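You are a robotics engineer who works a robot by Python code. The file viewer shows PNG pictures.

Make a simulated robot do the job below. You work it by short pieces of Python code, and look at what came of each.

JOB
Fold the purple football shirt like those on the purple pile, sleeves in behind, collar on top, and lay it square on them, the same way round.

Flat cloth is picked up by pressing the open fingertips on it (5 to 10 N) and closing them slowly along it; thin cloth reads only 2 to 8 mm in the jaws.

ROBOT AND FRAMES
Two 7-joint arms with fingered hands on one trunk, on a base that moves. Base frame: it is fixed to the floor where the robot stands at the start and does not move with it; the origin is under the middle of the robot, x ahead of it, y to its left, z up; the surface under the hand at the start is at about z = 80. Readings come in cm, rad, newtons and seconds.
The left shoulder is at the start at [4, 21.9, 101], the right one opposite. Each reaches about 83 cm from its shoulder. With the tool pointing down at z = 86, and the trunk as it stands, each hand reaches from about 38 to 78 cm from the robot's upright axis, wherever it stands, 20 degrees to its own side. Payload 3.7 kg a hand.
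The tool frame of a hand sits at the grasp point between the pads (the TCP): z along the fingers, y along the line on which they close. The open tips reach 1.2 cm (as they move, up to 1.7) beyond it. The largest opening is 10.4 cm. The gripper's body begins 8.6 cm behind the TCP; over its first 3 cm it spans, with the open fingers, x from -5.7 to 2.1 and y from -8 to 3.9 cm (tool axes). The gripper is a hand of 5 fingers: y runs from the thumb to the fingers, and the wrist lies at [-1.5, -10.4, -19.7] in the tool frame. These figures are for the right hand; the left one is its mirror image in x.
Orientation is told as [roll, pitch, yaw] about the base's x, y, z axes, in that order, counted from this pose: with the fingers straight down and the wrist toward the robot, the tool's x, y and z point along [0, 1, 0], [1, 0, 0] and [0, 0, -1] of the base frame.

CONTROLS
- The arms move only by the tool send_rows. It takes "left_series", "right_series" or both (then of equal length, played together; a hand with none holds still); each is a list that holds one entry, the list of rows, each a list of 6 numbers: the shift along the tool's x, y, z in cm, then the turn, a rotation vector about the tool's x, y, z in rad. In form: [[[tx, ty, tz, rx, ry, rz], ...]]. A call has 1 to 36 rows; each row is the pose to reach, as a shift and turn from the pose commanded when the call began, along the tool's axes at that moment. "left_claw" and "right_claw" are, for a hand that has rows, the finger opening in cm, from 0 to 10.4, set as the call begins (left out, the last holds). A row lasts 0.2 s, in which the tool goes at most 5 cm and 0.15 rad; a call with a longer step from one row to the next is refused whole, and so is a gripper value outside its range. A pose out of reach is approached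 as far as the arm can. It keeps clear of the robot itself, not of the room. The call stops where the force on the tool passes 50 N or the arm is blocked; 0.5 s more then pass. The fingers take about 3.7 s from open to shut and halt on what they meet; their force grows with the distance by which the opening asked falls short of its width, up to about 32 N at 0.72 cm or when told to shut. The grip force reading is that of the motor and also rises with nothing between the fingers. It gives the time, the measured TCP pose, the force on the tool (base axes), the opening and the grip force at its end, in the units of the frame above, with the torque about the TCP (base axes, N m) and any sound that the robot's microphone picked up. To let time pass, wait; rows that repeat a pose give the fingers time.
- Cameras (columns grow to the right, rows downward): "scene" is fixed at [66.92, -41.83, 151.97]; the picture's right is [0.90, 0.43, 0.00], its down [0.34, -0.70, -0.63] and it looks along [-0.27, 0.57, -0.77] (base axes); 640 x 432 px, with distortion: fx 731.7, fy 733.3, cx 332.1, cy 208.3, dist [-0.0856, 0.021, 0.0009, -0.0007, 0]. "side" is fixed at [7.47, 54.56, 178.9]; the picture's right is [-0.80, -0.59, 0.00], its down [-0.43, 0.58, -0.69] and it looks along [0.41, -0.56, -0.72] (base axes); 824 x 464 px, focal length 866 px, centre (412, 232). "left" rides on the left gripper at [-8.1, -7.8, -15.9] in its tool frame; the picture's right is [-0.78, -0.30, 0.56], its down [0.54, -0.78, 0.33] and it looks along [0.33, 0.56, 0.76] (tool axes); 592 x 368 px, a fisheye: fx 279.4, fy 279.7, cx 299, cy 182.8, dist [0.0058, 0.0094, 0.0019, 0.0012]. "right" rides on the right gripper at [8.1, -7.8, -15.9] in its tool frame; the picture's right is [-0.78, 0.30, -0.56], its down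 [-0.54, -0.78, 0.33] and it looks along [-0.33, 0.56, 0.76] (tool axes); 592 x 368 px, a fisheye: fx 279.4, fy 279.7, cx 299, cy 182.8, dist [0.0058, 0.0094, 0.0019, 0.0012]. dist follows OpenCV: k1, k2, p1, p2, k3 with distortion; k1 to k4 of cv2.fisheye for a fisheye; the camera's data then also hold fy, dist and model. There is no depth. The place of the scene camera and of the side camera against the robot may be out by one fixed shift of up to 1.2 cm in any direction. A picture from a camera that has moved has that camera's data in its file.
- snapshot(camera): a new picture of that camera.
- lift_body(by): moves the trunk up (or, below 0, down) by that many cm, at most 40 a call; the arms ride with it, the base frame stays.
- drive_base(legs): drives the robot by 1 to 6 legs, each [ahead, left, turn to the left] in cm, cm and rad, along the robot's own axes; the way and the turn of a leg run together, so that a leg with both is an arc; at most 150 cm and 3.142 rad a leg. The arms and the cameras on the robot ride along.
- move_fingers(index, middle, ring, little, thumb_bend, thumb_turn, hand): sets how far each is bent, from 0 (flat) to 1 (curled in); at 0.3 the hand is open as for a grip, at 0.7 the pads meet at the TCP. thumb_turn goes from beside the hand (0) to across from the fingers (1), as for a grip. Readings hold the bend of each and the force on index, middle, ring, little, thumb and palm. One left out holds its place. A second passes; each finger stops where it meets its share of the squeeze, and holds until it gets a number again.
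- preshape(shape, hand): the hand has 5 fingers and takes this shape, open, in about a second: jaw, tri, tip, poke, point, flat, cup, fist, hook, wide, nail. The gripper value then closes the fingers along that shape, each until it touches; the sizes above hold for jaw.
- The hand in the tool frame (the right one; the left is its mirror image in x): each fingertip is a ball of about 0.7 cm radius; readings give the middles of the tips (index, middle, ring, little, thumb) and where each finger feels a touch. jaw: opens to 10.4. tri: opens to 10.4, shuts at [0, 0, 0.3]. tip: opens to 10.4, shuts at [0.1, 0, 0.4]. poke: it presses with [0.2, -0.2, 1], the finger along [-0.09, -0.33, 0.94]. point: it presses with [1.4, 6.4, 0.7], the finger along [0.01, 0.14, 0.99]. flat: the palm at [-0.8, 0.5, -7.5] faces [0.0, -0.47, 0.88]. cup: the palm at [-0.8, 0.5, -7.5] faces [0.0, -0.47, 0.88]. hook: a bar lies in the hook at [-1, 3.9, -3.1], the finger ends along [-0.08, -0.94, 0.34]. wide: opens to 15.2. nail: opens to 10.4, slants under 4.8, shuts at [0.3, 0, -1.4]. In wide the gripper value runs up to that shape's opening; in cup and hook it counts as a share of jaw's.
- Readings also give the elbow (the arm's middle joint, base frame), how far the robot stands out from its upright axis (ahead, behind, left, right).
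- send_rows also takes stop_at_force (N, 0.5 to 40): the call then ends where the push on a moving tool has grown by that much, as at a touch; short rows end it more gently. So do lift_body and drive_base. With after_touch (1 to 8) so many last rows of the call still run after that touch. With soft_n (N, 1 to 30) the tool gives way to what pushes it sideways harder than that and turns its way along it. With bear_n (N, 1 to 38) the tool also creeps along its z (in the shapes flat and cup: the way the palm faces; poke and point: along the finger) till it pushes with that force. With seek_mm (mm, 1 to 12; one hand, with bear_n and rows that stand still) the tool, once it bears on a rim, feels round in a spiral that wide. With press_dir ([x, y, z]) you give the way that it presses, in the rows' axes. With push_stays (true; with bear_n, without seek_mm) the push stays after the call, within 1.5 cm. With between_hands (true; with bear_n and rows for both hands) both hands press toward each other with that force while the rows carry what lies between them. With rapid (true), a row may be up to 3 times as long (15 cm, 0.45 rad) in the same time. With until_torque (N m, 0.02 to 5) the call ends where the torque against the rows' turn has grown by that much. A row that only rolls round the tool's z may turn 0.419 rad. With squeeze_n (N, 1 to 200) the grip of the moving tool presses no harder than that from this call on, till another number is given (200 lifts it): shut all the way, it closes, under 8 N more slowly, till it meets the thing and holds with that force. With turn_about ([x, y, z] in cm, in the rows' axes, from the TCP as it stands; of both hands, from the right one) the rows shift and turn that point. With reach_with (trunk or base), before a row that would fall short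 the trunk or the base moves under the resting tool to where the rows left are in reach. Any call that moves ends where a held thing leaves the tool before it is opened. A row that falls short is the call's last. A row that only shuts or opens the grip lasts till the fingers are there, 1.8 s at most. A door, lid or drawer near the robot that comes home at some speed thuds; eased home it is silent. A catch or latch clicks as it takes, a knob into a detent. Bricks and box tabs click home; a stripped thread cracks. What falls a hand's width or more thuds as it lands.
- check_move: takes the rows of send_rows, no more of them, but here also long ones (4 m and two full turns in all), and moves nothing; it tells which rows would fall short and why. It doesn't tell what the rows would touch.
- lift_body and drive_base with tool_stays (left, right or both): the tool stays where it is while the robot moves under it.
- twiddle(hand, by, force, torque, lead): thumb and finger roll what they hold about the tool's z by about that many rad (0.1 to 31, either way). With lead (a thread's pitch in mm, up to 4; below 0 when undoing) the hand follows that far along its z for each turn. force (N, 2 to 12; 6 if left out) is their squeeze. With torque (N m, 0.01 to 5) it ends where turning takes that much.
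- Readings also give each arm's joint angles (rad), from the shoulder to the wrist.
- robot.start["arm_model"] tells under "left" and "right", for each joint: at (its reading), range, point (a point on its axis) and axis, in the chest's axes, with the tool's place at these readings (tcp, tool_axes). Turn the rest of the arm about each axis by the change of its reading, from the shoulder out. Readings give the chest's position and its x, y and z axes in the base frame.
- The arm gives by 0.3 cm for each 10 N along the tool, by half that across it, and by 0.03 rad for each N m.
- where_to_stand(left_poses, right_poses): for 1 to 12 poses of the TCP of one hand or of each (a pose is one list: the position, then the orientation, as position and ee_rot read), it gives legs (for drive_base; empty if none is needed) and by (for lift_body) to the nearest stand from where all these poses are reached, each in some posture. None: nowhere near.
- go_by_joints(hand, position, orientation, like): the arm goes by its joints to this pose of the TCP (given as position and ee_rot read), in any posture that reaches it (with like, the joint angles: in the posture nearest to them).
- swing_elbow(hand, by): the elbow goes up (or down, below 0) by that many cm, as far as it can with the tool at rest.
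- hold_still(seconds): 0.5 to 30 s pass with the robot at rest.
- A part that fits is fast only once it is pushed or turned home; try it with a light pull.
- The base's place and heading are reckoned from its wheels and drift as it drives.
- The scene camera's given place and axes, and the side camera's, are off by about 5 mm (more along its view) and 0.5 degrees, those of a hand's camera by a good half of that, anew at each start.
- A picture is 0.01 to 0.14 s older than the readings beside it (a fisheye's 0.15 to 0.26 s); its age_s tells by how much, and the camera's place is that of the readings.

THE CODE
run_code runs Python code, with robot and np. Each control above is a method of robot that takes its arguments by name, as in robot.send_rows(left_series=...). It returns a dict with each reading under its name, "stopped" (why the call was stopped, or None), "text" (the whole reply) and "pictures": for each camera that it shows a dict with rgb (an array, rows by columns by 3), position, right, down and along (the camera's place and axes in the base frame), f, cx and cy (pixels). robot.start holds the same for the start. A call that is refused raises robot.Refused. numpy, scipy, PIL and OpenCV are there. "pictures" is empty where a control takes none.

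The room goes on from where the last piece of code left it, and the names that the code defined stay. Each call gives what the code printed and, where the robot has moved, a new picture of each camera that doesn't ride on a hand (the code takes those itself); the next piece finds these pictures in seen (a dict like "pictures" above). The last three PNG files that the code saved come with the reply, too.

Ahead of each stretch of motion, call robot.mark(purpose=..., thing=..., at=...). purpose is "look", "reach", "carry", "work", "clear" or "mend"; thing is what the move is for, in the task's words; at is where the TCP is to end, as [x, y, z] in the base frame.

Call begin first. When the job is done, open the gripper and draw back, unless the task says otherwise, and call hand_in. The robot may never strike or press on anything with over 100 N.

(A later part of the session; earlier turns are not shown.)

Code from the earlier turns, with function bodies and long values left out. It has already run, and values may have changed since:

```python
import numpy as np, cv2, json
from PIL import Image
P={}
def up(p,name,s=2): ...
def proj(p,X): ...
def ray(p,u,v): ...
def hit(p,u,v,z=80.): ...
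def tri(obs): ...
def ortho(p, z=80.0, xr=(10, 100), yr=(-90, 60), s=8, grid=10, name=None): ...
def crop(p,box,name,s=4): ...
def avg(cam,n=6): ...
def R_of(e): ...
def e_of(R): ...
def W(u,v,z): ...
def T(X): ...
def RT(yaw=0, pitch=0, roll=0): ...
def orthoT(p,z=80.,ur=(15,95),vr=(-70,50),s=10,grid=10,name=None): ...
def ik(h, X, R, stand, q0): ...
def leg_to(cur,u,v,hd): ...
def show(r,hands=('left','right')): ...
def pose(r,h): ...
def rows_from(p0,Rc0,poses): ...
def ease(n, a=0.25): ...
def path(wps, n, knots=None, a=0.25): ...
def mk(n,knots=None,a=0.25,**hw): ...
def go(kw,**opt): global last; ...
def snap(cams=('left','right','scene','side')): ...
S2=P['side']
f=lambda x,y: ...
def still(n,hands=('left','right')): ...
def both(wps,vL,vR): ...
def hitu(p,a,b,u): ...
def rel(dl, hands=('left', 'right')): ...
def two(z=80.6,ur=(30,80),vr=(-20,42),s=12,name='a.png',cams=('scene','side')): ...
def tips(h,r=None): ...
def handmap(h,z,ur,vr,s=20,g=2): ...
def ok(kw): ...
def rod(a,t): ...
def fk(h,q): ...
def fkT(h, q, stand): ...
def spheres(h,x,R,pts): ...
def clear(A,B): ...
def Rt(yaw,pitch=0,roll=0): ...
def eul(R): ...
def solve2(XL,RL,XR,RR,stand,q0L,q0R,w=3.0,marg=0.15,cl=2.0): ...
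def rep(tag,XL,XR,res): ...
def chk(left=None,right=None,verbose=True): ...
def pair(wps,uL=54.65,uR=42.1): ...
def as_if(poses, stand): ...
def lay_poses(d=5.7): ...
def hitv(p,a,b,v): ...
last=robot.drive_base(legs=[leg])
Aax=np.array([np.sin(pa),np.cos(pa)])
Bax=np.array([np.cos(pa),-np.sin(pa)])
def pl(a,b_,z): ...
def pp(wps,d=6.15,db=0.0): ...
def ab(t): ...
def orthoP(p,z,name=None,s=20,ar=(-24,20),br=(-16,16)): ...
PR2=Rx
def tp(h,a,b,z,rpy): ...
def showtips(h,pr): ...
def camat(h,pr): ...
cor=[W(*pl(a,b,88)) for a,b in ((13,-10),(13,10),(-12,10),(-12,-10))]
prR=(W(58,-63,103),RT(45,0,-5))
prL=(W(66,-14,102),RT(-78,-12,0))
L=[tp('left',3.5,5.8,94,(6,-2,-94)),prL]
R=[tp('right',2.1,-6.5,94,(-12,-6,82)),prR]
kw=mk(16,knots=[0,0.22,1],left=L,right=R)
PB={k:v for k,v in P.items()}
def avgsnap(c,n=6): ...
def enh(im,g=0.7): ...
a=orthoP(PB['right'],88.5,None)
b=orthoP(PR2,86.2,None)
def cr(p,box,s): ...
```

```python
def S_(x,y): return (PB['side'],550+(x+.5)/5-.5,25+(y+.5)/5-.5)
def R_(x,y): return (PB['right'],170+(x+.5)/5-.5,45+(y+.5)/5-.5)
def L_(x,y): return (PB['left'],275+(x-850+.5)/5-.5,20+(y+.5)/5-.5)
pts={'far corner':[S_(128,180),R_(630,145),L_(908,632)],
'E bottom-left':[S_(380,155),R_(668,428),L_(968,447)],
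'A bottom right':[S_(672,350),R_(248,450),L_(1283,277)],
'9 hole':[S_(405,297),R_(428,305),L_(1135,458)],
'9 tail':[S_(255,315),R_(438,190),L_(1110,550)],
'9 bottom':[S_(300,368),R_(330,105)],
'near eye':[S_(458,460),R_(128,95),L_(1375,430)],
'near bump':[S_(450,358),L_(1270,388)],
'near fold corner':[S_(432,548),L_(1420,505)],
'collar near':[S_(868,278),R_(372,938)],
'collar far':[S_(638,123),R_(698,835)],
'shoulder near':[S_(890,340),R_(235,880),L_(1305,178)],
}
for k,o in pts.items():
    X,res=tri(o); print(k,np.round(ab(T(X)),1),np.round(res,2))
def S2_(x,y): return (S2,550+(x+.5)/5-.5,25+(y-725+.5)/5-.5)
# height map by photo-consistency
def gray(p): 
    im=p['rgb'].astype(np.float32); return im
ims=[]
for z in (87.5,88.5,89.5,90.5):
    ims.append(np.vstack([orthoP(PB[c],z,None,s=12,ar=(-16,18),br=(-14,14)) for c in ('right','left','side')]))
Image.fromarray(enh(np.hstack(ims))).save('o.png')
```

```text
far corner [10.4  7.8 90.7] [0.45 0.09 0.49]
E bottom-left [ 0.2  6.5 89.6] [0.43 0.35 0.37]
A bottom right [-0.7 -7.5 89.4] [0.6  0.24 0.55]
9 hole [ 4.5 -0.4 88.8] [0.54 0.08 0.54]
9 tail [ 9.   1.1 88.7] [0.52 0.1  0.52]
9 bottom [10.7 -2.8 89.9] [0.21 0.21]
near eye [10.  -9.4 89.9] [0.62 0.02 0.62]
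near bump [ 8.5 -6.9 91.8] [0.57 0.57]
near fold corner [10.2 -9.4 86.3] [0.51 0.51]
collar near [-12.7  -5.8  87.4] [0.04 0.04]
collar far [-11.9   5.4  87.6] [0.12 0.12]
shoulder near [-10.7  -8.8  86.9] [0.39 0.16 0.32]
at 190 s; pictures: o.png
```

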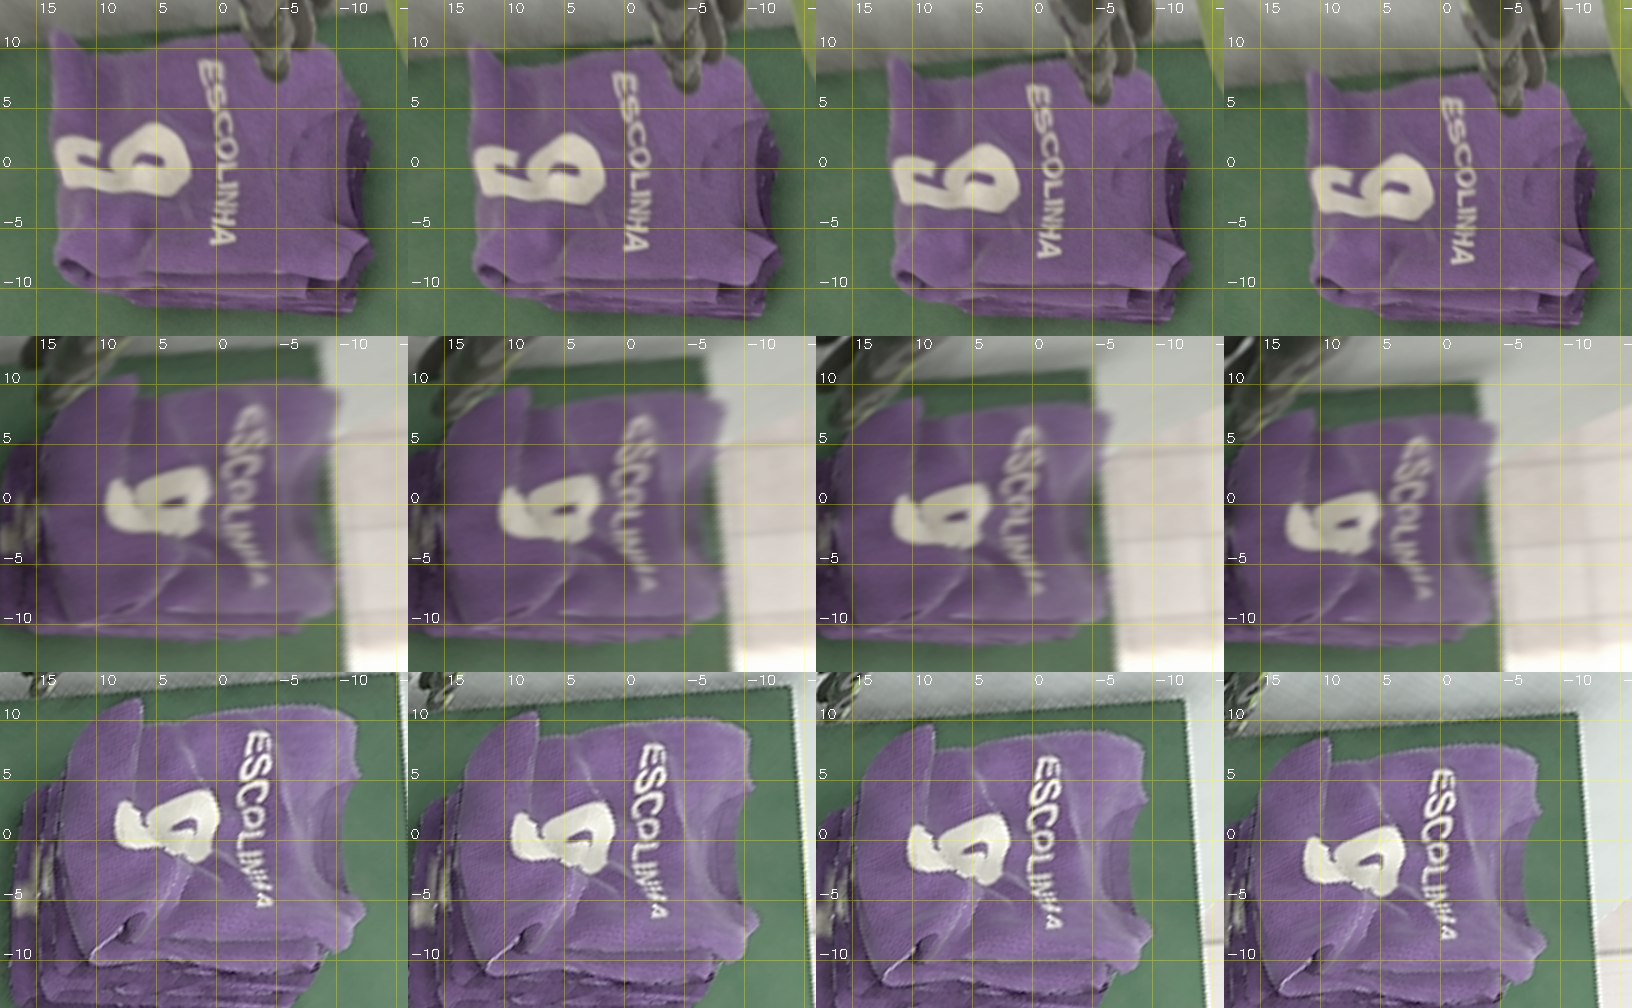

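```python
nrm=np.array([0,-0.47,0.88]); nrm/=np.linalg.norm(nrm); palm=np.array([-0.8,0.5,-7.5])
def flatR(yaw,tilt=0,roll=0):
    best=None
    for s in (1,-1):
        R=RT(yaw,s*(28.1-tilt),roll)
        if best is None or (R@nrm)[2]<(best@nrm)[2]: best=R
    return best
def fp(a,b,z,yaw=4,tilt=0,roll=0):
    R=flatR(yaw,tilt,roll); return (W(*pl(a,b,z))-R@palm,R)
print(Aax,Bax)
for yaw in (4,-4,10):
    pr=fp(10,-4.5,89,yaw)
    print(yaw,np.round(pr[1]@nrm,2),[np.round(ab(T(pr[0]+pr[1]@np.array(t))),1).tolist() for t in ([0.6,10.6,-2],[-4.3,8.5,-3],[-1.5,-10.4,-19.7],[8.1,-7.8,-15.9])])
    kw=mk(24,right=[fp(6.5,-4.5,95,yaw),fp(10,-4.5,88,yaw)]); print(ok(kw))
print(robot.check_move(**kw)['text'])
```

```text
[0.07 1.  ] [ 1.   -0.07]
4 [-0.  0. -1.] [[13.0, 6.7, 88.9], [7.8, 5.1, 88.8], [7.2, -19.6, 94.6], [17.2, -16.9, 92.5]]
right max step 1.94 0.081
True
-4 [-0.  0. -1.] [[11.4, 7.0, 88.9], [6.5, 4.7, 88.8], [9.3, -19.9, 94.6], [18.9, -15.8, 92.5]]
right max step 1.97 0.092
True
10 [-0.  0. -1.] [[14.1, 6.3, 88.9], [8.8, 5.3, 88.8], [5.6, -19.2, 94.6], [15.9, -17.6, 92.5]]
right max step 1.93 0.073
True
every row is in reach
right fingertips at the last pose, as now bent (base frame): [[57.0, -59.3, 83.6], [56.8, -61.0, 83.6], [56.5, -62.6, 83.9], [55.0, -64.0, 85.5], [46.7, -58.2, 78.2]]
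at 190 s; pictures: scene, side
```

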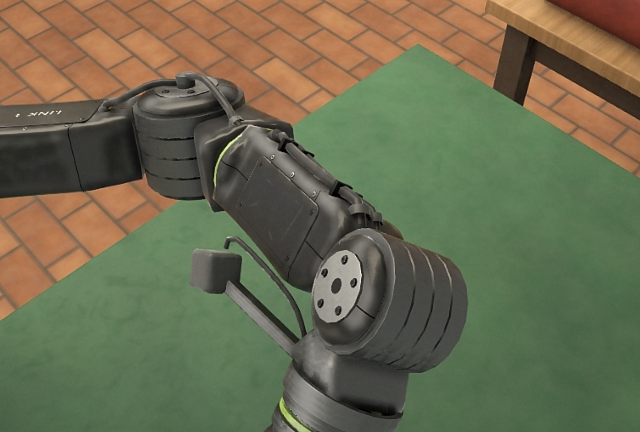

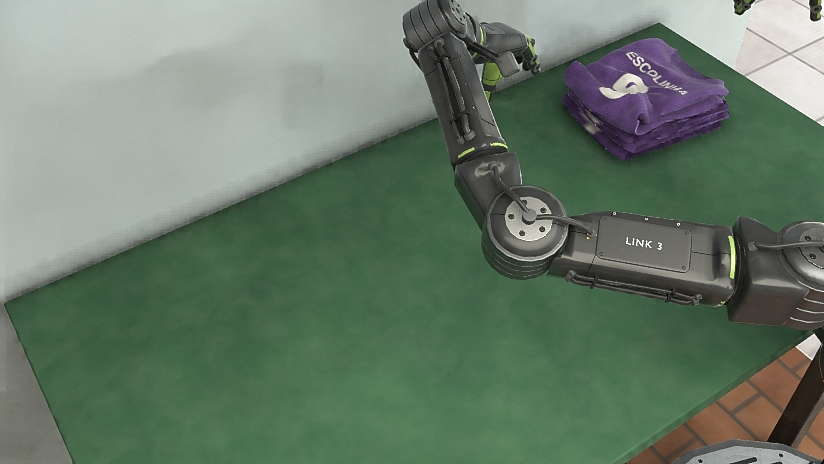

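```python
tgt=fp(6.5,-3.5,95.5,4)
robot.mark(purpose='reach',thing='puffed fold end of the purple football shirt',at=tgt[0].tolist())
last=robot.preshape(shape='flat',hand='right')
ft=np.array(last['right_fingertips']); print(ft, np.round((ft-palm)@nrm,2), last['right_bend'])
if ((ft-palm)@nrm).max()<1.5:
    kw=mk(14,right=[tgt])
    if ok(kw): go(kw)
print([np.round(ab(t),1).tolist() for t in tips('right')], last['right_shape'])
snap(); up(P['right'],'r.png'); crop(P['left'],(250,0,450,200),'l.png',5); crop(P['side'],(530,0,824,200),'s.png',4)
```

```text
[[ 1.01  9.45 -2.06]
 [-1.04 10.34 -1.57]
 [-3.28  9.46 -2.03]
 [-5.42  7.18 -3.2 ]
 [ 4.71  5.18 -4.35]] [0.58 0.59 0.6  0.65 0.57] [0.02, 0.03, 0.03, 0.05, 0.35, 0.25]
right max step 2.48 0.075
t 194.4 stopped None
left uvz [ 65.87 -14.   102.07] rpy [ -0.2 -11.9 -77.6] F [-0.48  0.15 -0.3 ] w 10.04 g 0.0 ff [0.0, 0.0, 0.0, 0.0, 0.0, 0.0] q [ 1.7   1.22 -1.29  1.21  2.19 -1.48 -0.94]
right uvz [ 69.42 -42.03  88.69] rpy [ -0.2 -28.3   4. ] F [-0.81 -0.72 -1.2 ] w 0.0 g 0.0 ff [0.1, 0.0, 0.0, 0.1, 0.0, 0.0] q [ 1.54  0.03 -1.7   1.34  0.43 -0.93  1.41]
base [  6.   -36.95] -18.3 chest z 106.28
[[9.8, 6.7, 95.4], [7.6, 8.1, 95.5], [5.3, 7.4, 95.5], [2.8, 5.2, 95.0], [12.0, 1.7, 95.5]] flat
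at 194 s; pictures: scene, side, r.png, l.png, s.png
```

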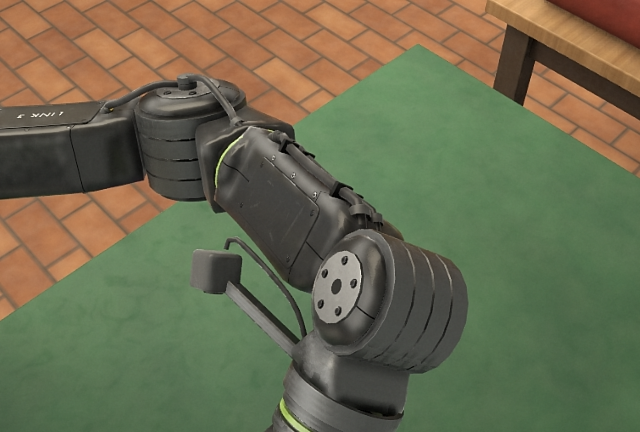

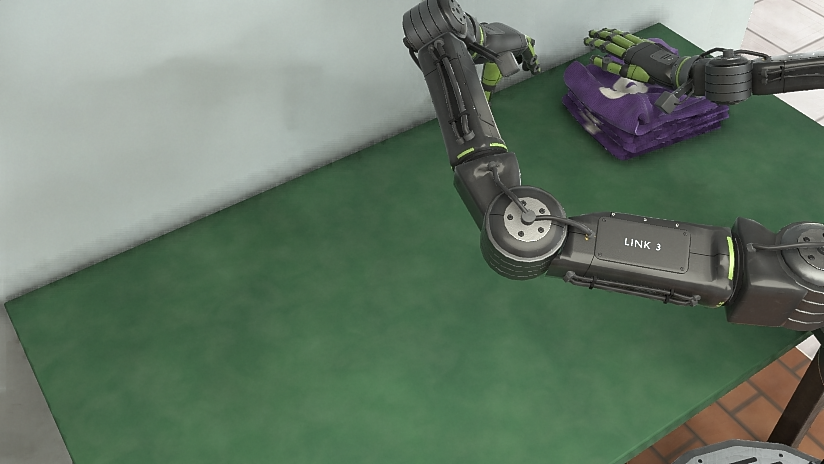

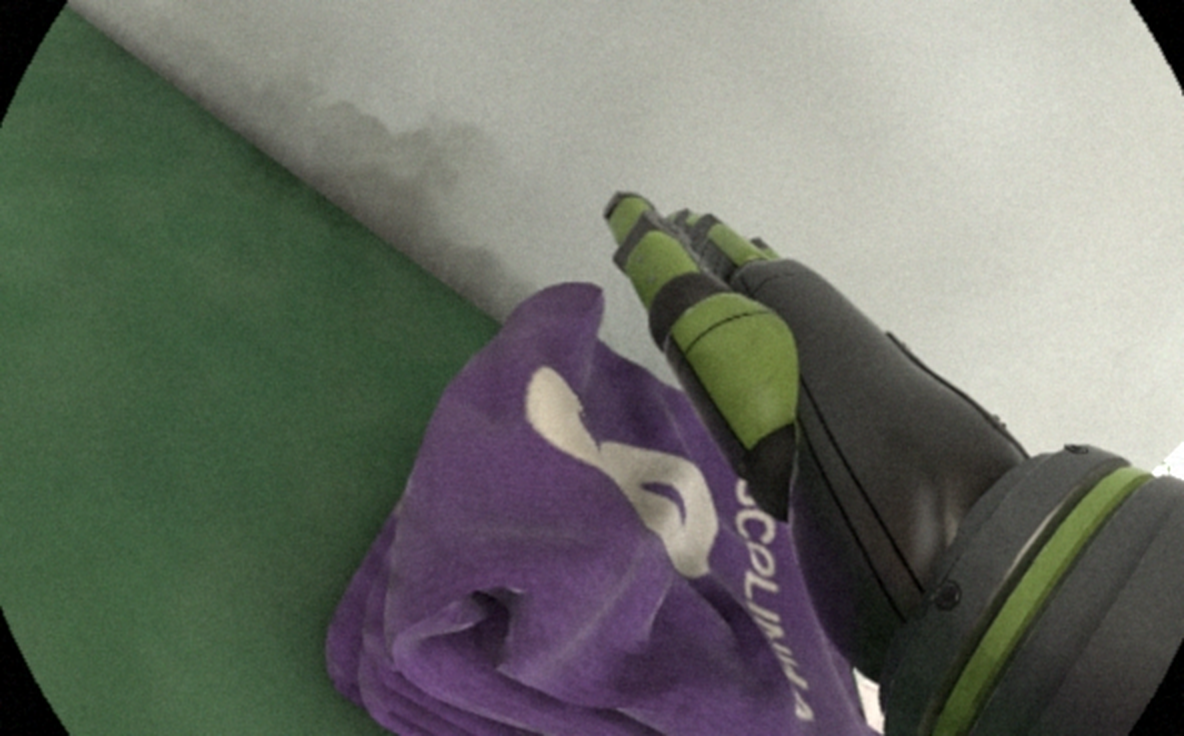

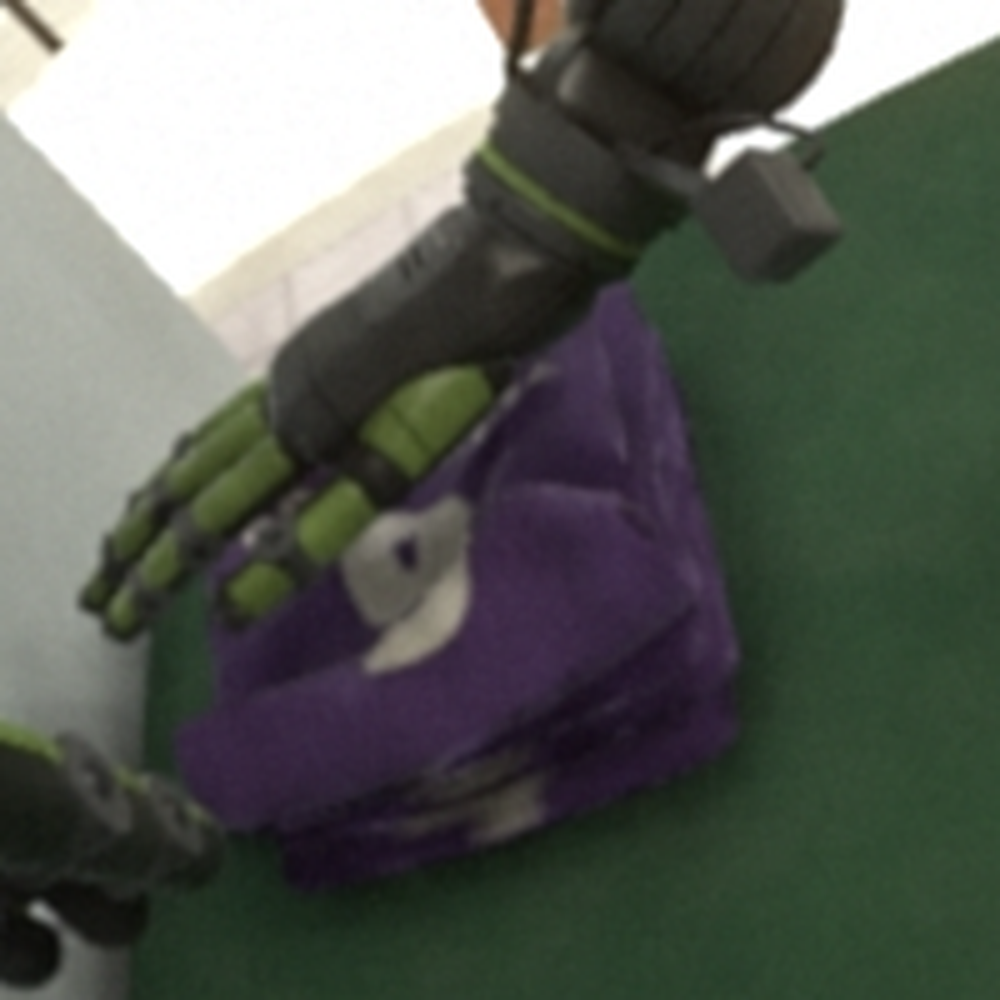

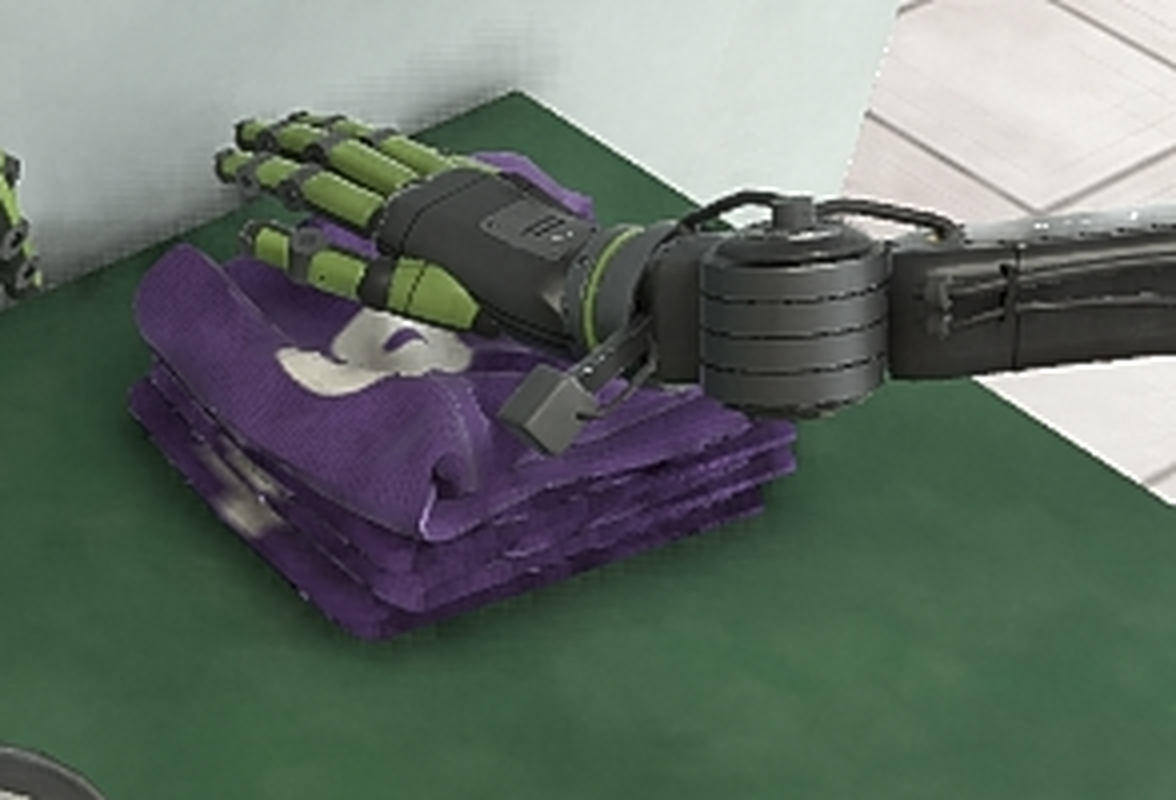

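```python
wp=[fp(6.7,-3.2,92.8),fp(9.8,-3,90.7),fp(11,-3,89.6),fp(11.3,-3,88.4)]
kw=mk(18,right=wp)
if ok(kw):
    robot.mark(purpose='work',thing='smooth the fold end of the purple football shirt',at=wp[-1][0].tolist())
    go(kw,stop_at_force=6)
print([np.round(ab(t),1).tolist() for t in tips('right')])
snap(); up(P['right'],'r.png'); crop(P['left'],(250,0,450,200),'l.png',5); crop(P['side'],(530,0,824,200),'s.png',4)
```

```text
right max step 0.74 0.001
t 199.2 stopped None
left uvz [ 65.86 -14.   102.07] rpy [ -0.2 -11.9 -77.6] F [-0.32  0.31 -0.3 ] w 10.04 g 0.1 ff [0.0, 0.1, 0.0, 0.0, 0.0, 0.0] q [ 1.7   1.22 -1.29  1.21  2.19 -1.48 -0.94]
right uvz [ 70.04 -37.    81.62] rpy [  0.2 -28.2   3.8] F [-0.79 -1.35  0.8 ] w 0.0 g 0.1 ff [0.0, 0.0, 0.1, 0.1, 0.0, 0.0] q [ 1.31 -0.14 -1.62  1.12  0.23 -0.9   1.38]
base [  6.   -36.95] -18.3 chest z 106.32
[[14.8, 7.0, 88.3], [12.7, 8.3, 88.4], [10.3, 7.7, 88.4], [7.8, 5.5, 88.2], [17.0, 2.0, 88.5]]
at 202 s; pictures: scene, side, r.png, l.png, s.png
```

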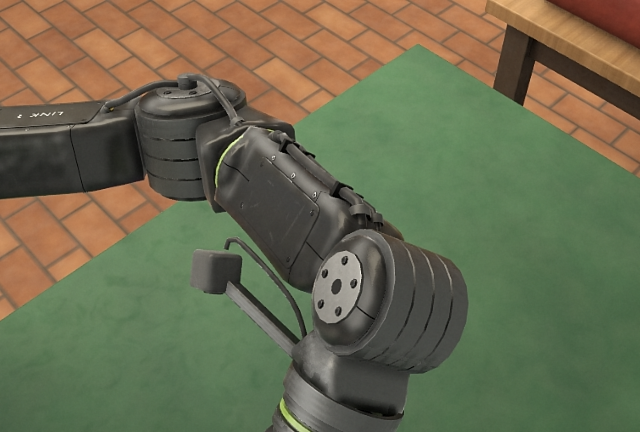

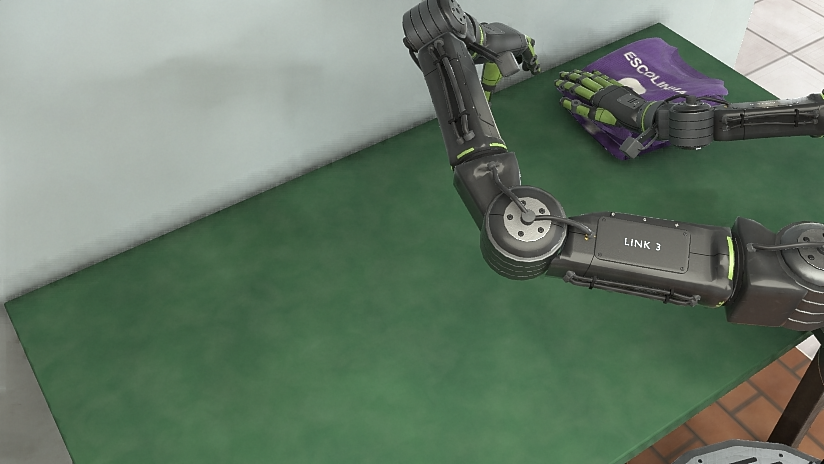

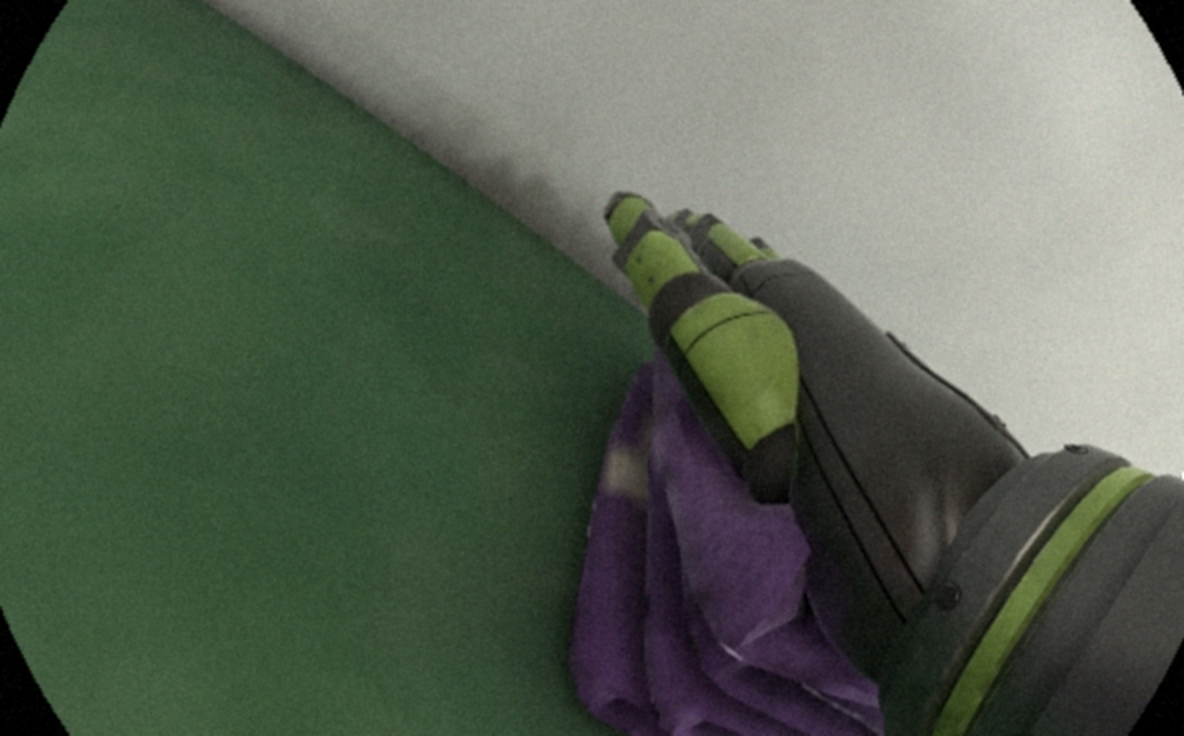

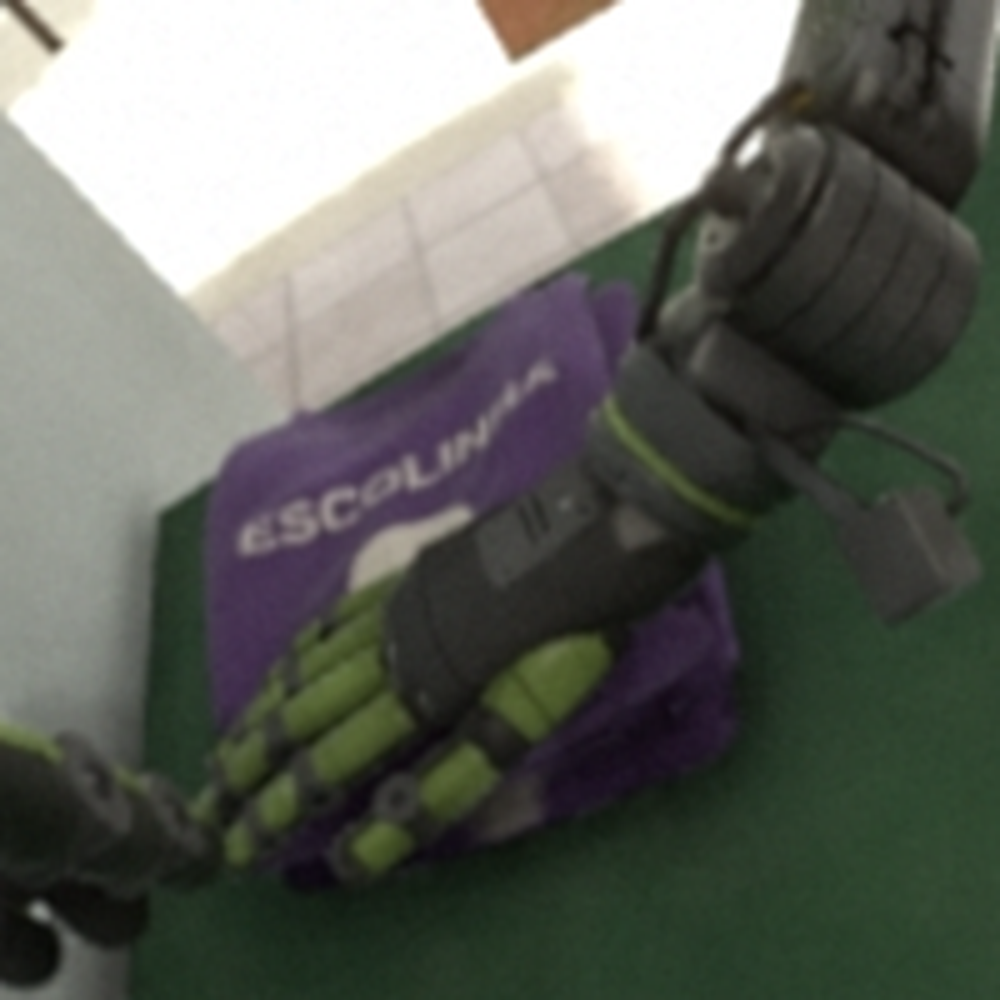

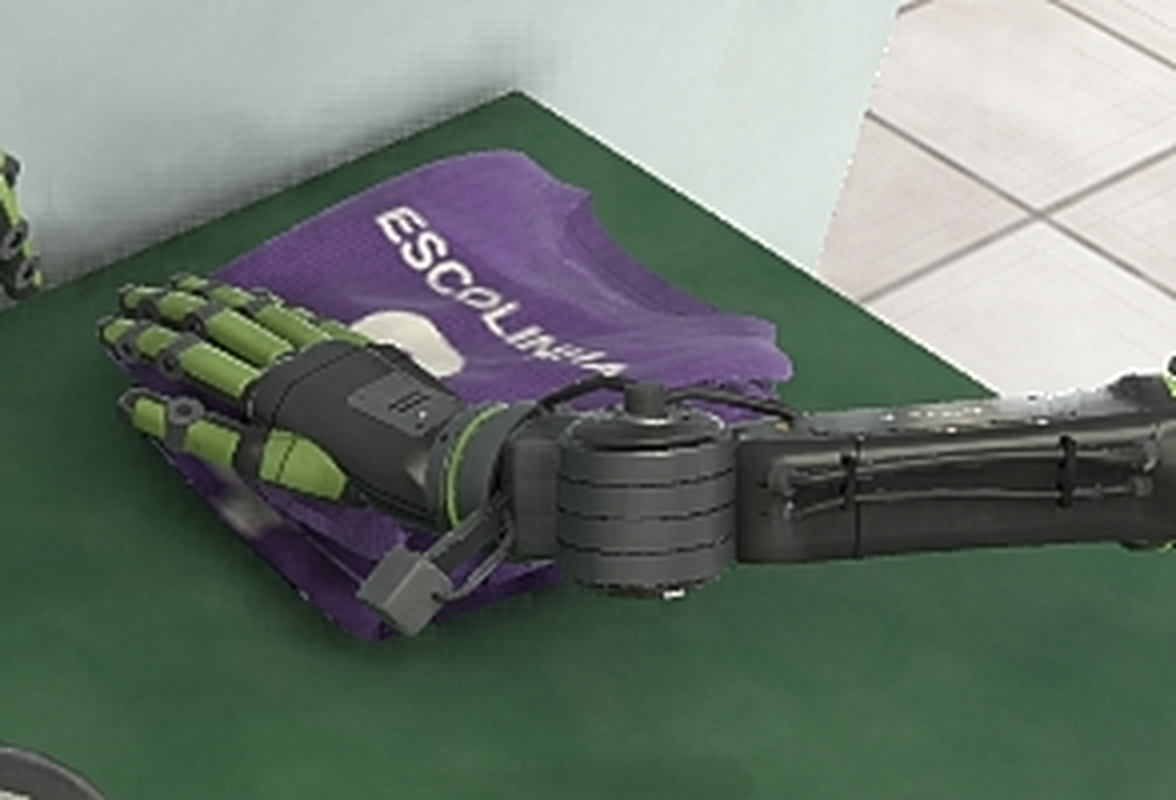

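```python
wp=[fp(12.5,-3.2,93.5),fp(8,-12,101),fp(-5,-25,105,10,-12)]
kw=mk(16,knots=[0,0.25,0.55,1],right=wp)
if ok(kw):
    robot.mark(purpose='clear',thing='purple football shirt',at=wp[-1][0].tolist())
    go(kw)
PC_={c:avgsnap(c) for c in ('right','left','side')}
up(PC_['right'],'r.png')
Image.fromarray(enh(np.vstack([cr(PC_['side'],(550,25,745,170),5),cr(PB['side'],(550,25,745,170),5)]))).save('s.png')
Image.fromarray(enh(np.hstack([cr(PC_['left'],(275,40,410,190),5),cr(PB['left'],(275,40,410,190),5)]))).save('l.png')
```

```text
right max step 3.87 0.052
t 208.4 stopped None
left uvz [ 65.86 -13.98 102.04] rpy [ -0.2 -11.9 -77.5] F [-0.51  0.24 -0.5 ] w 10.04 g 0.0 ff [0.0, 0.0, 0.0, 0.1, 0.0, 0.0] q [ 1.72  1.22 -1.33  1.21  2.2  -1.47 -0.96]
right uvz [ 48.39 -51.33  98.99] rpy [ -0.1 -39.7  10.3] F [-1.05 -0.91 -1.8 ] w 0.0 g 0.0 ff [0.0, 0.0, 0.0, 0.0, 0.0, 0.0] q [ 1.49  0.69 -1.45  2.41  0.29 -1.26  1.39]
base [  6.   -36.95] -18.3 chest z 106.53
at 208 s; pictures: scene, side, r.png, s.png, l.png
```

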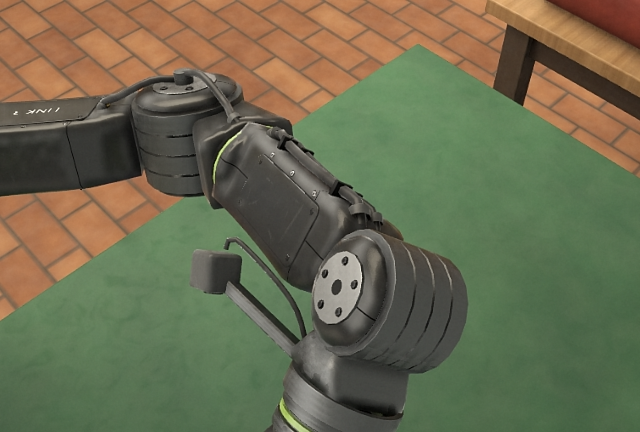

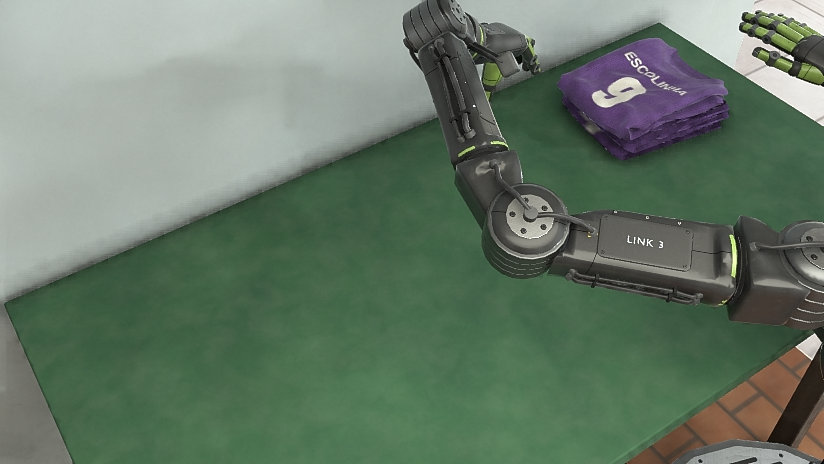

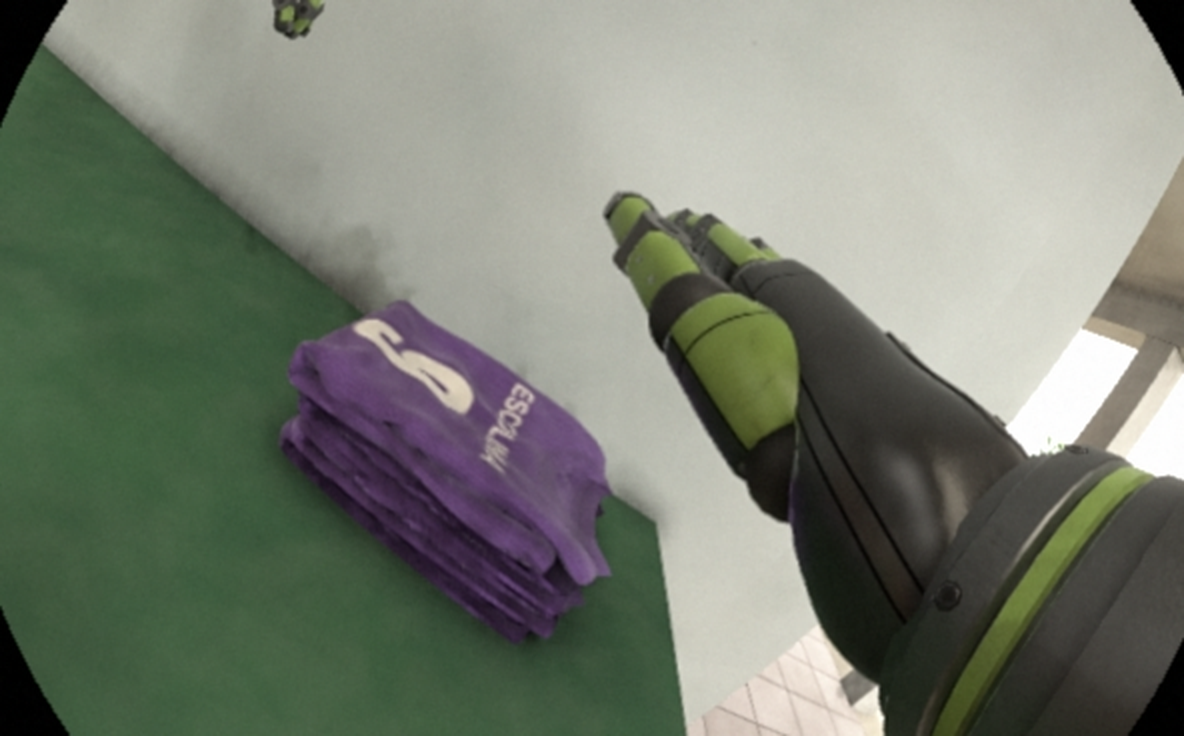

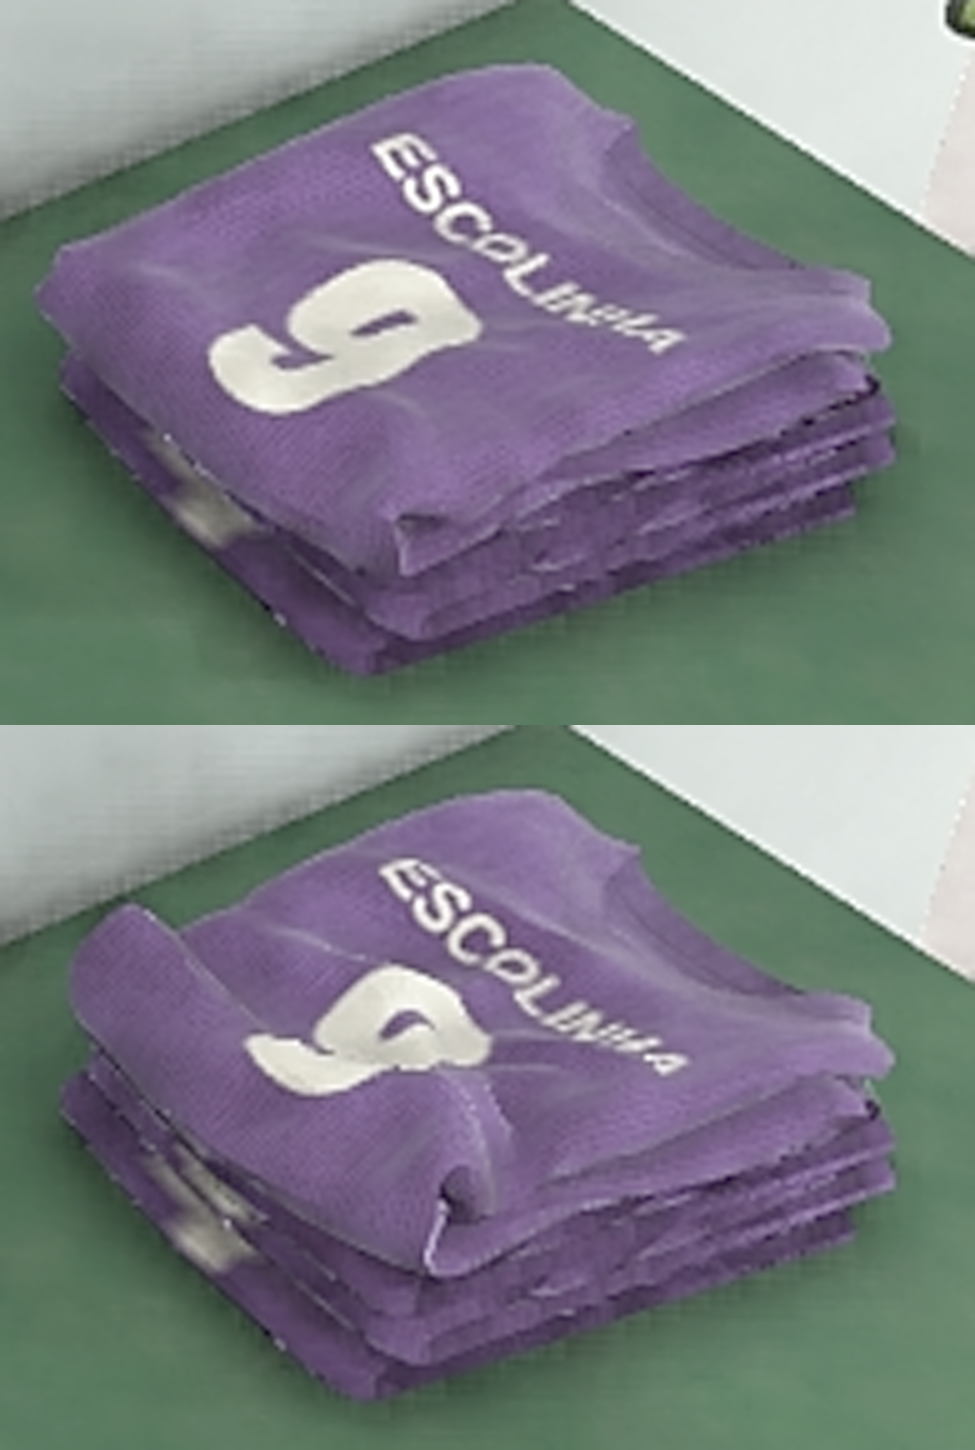

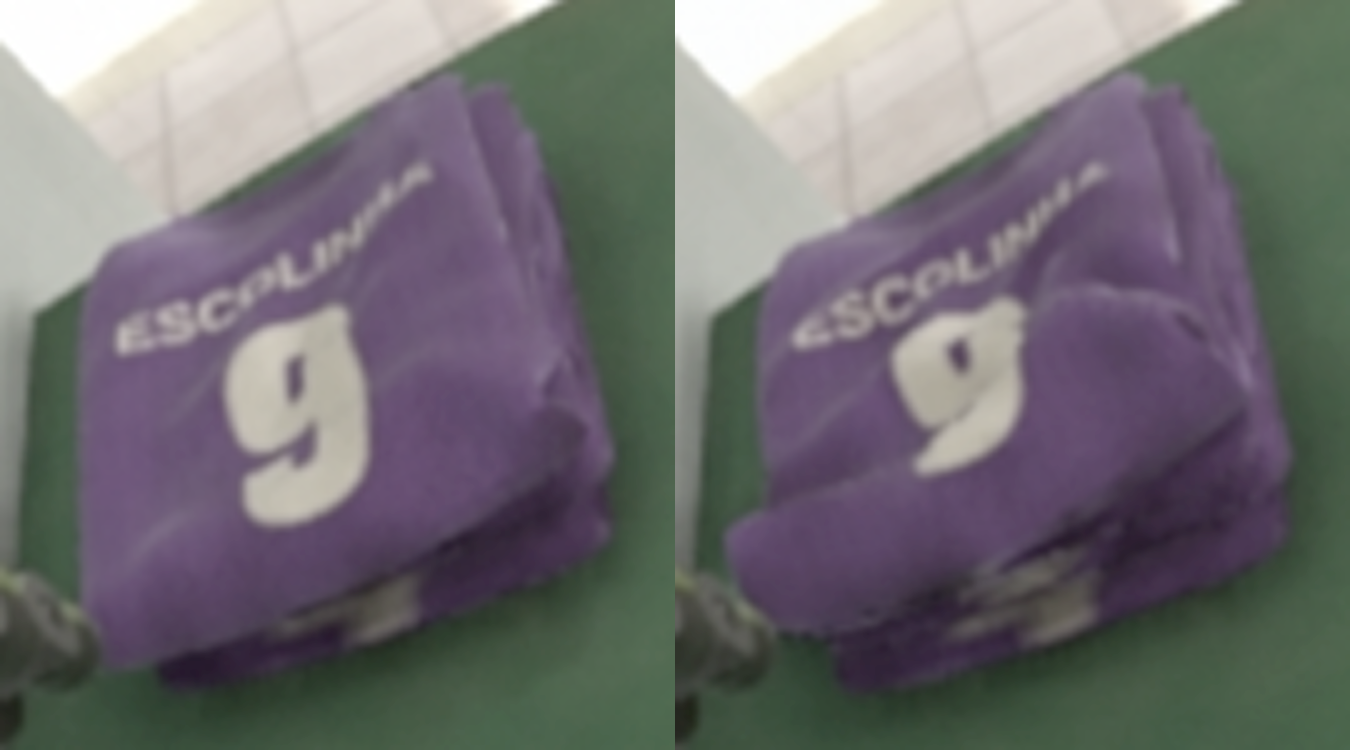

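```python
def S_(x,y): return (PC_['side'],550+(x+.5)/5-.5,25+(y+.5)/5-.5)
def R_(x,y): return (PC_['right'],(x+.5)/2-.5,(y+.5)/2-.5)
def L_(x,y): return (PC_['left'],275+(x+.5)/5-.5,40+(y+.5)/5-.5)
pts={'near fold top':[S_(398,518),R_(303,343),L_(545,405)],
'near fold low':[S_(403,574),R_(290,375),L_(587,430)],
'far fold':[S_(60,250),R_(402,301)],
'far fold2':[S_(36,290),L_(105,665)],
'9 bottom':[S_(235,390),R_(357,325),L_(280,525)],
'A':[S_(665,352),R_(480,457),L_(432,175)],
'E':[S_(372,150),R_(518,382),L_(118,355)],
'collar near':[S_(868,280),R_(610,573)],
'collar far':[S_(636,122),R_(612,492)],
'shoulder near':[S_(888,342),R_(583,585),L_(455,75)],
'pile bottom near fold':[S_(370,672),R_(281,440),L_(608,540)],
'pile bottom far fold':[S_(60,388),L_(165,688)],
'pile bottom near collar':[S_(853,515),R_(517,642)],
}
for k,o in pts.items():
    X,res=tri(o); print(k,np.round(ab(T(X)),1),np.round(res,2))
ims=[np.vstack([orthoP(PC_[c],z,None,s=14,ar=(-16,18),br=(-14,14)) for c in ('right','left','side')]) for z in (86.5,88,89.5)]
Image.fromarray(enh(np.hstack(ims))).save('o.png')
Image.fromarray(enh(cr(PC_['right'],(125,135,325,335),5))).save('r.png')
```

```text
near fold top [12.5 -9.4 88.8] [0.54 0.2  0.6 ]
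near fold low [12.1 -9.9 86.8] [0.42 0.2  0.52]
far fold [13.   7.6 89.1] [0.19 0.19]
far fold2 [12.1  9.7 85.4] [0.49 0.49]
9 bottom [12.6 -0.6 88.3] [0.81 0.33 0.71]
A [-0.5 -7.5 89.5] [0.48 0.21 0.51]
E [ 0.5  6.6 89.6] [0.42 0.4  0.65]
collar near [-12.4  -6.1  87.5] [0.01 0.01]
collar far [-11.7   5.2  87.7] [0.02 0.02]
shoulder near [-10.8  -8.7  86.9] [0.28 0.15 0.3 ]
pile bottom near fold [11.2 -8.4 81. ] [0.57 0.3  0.67]
pile bottom far fold [ 8.3 11.8 78.5] [0.18 0.18]
pile bottom near collar [ -9.7 -10.5  81.2] [0.12 0.12]
at 208 s; pictures: o.png, r.png
```

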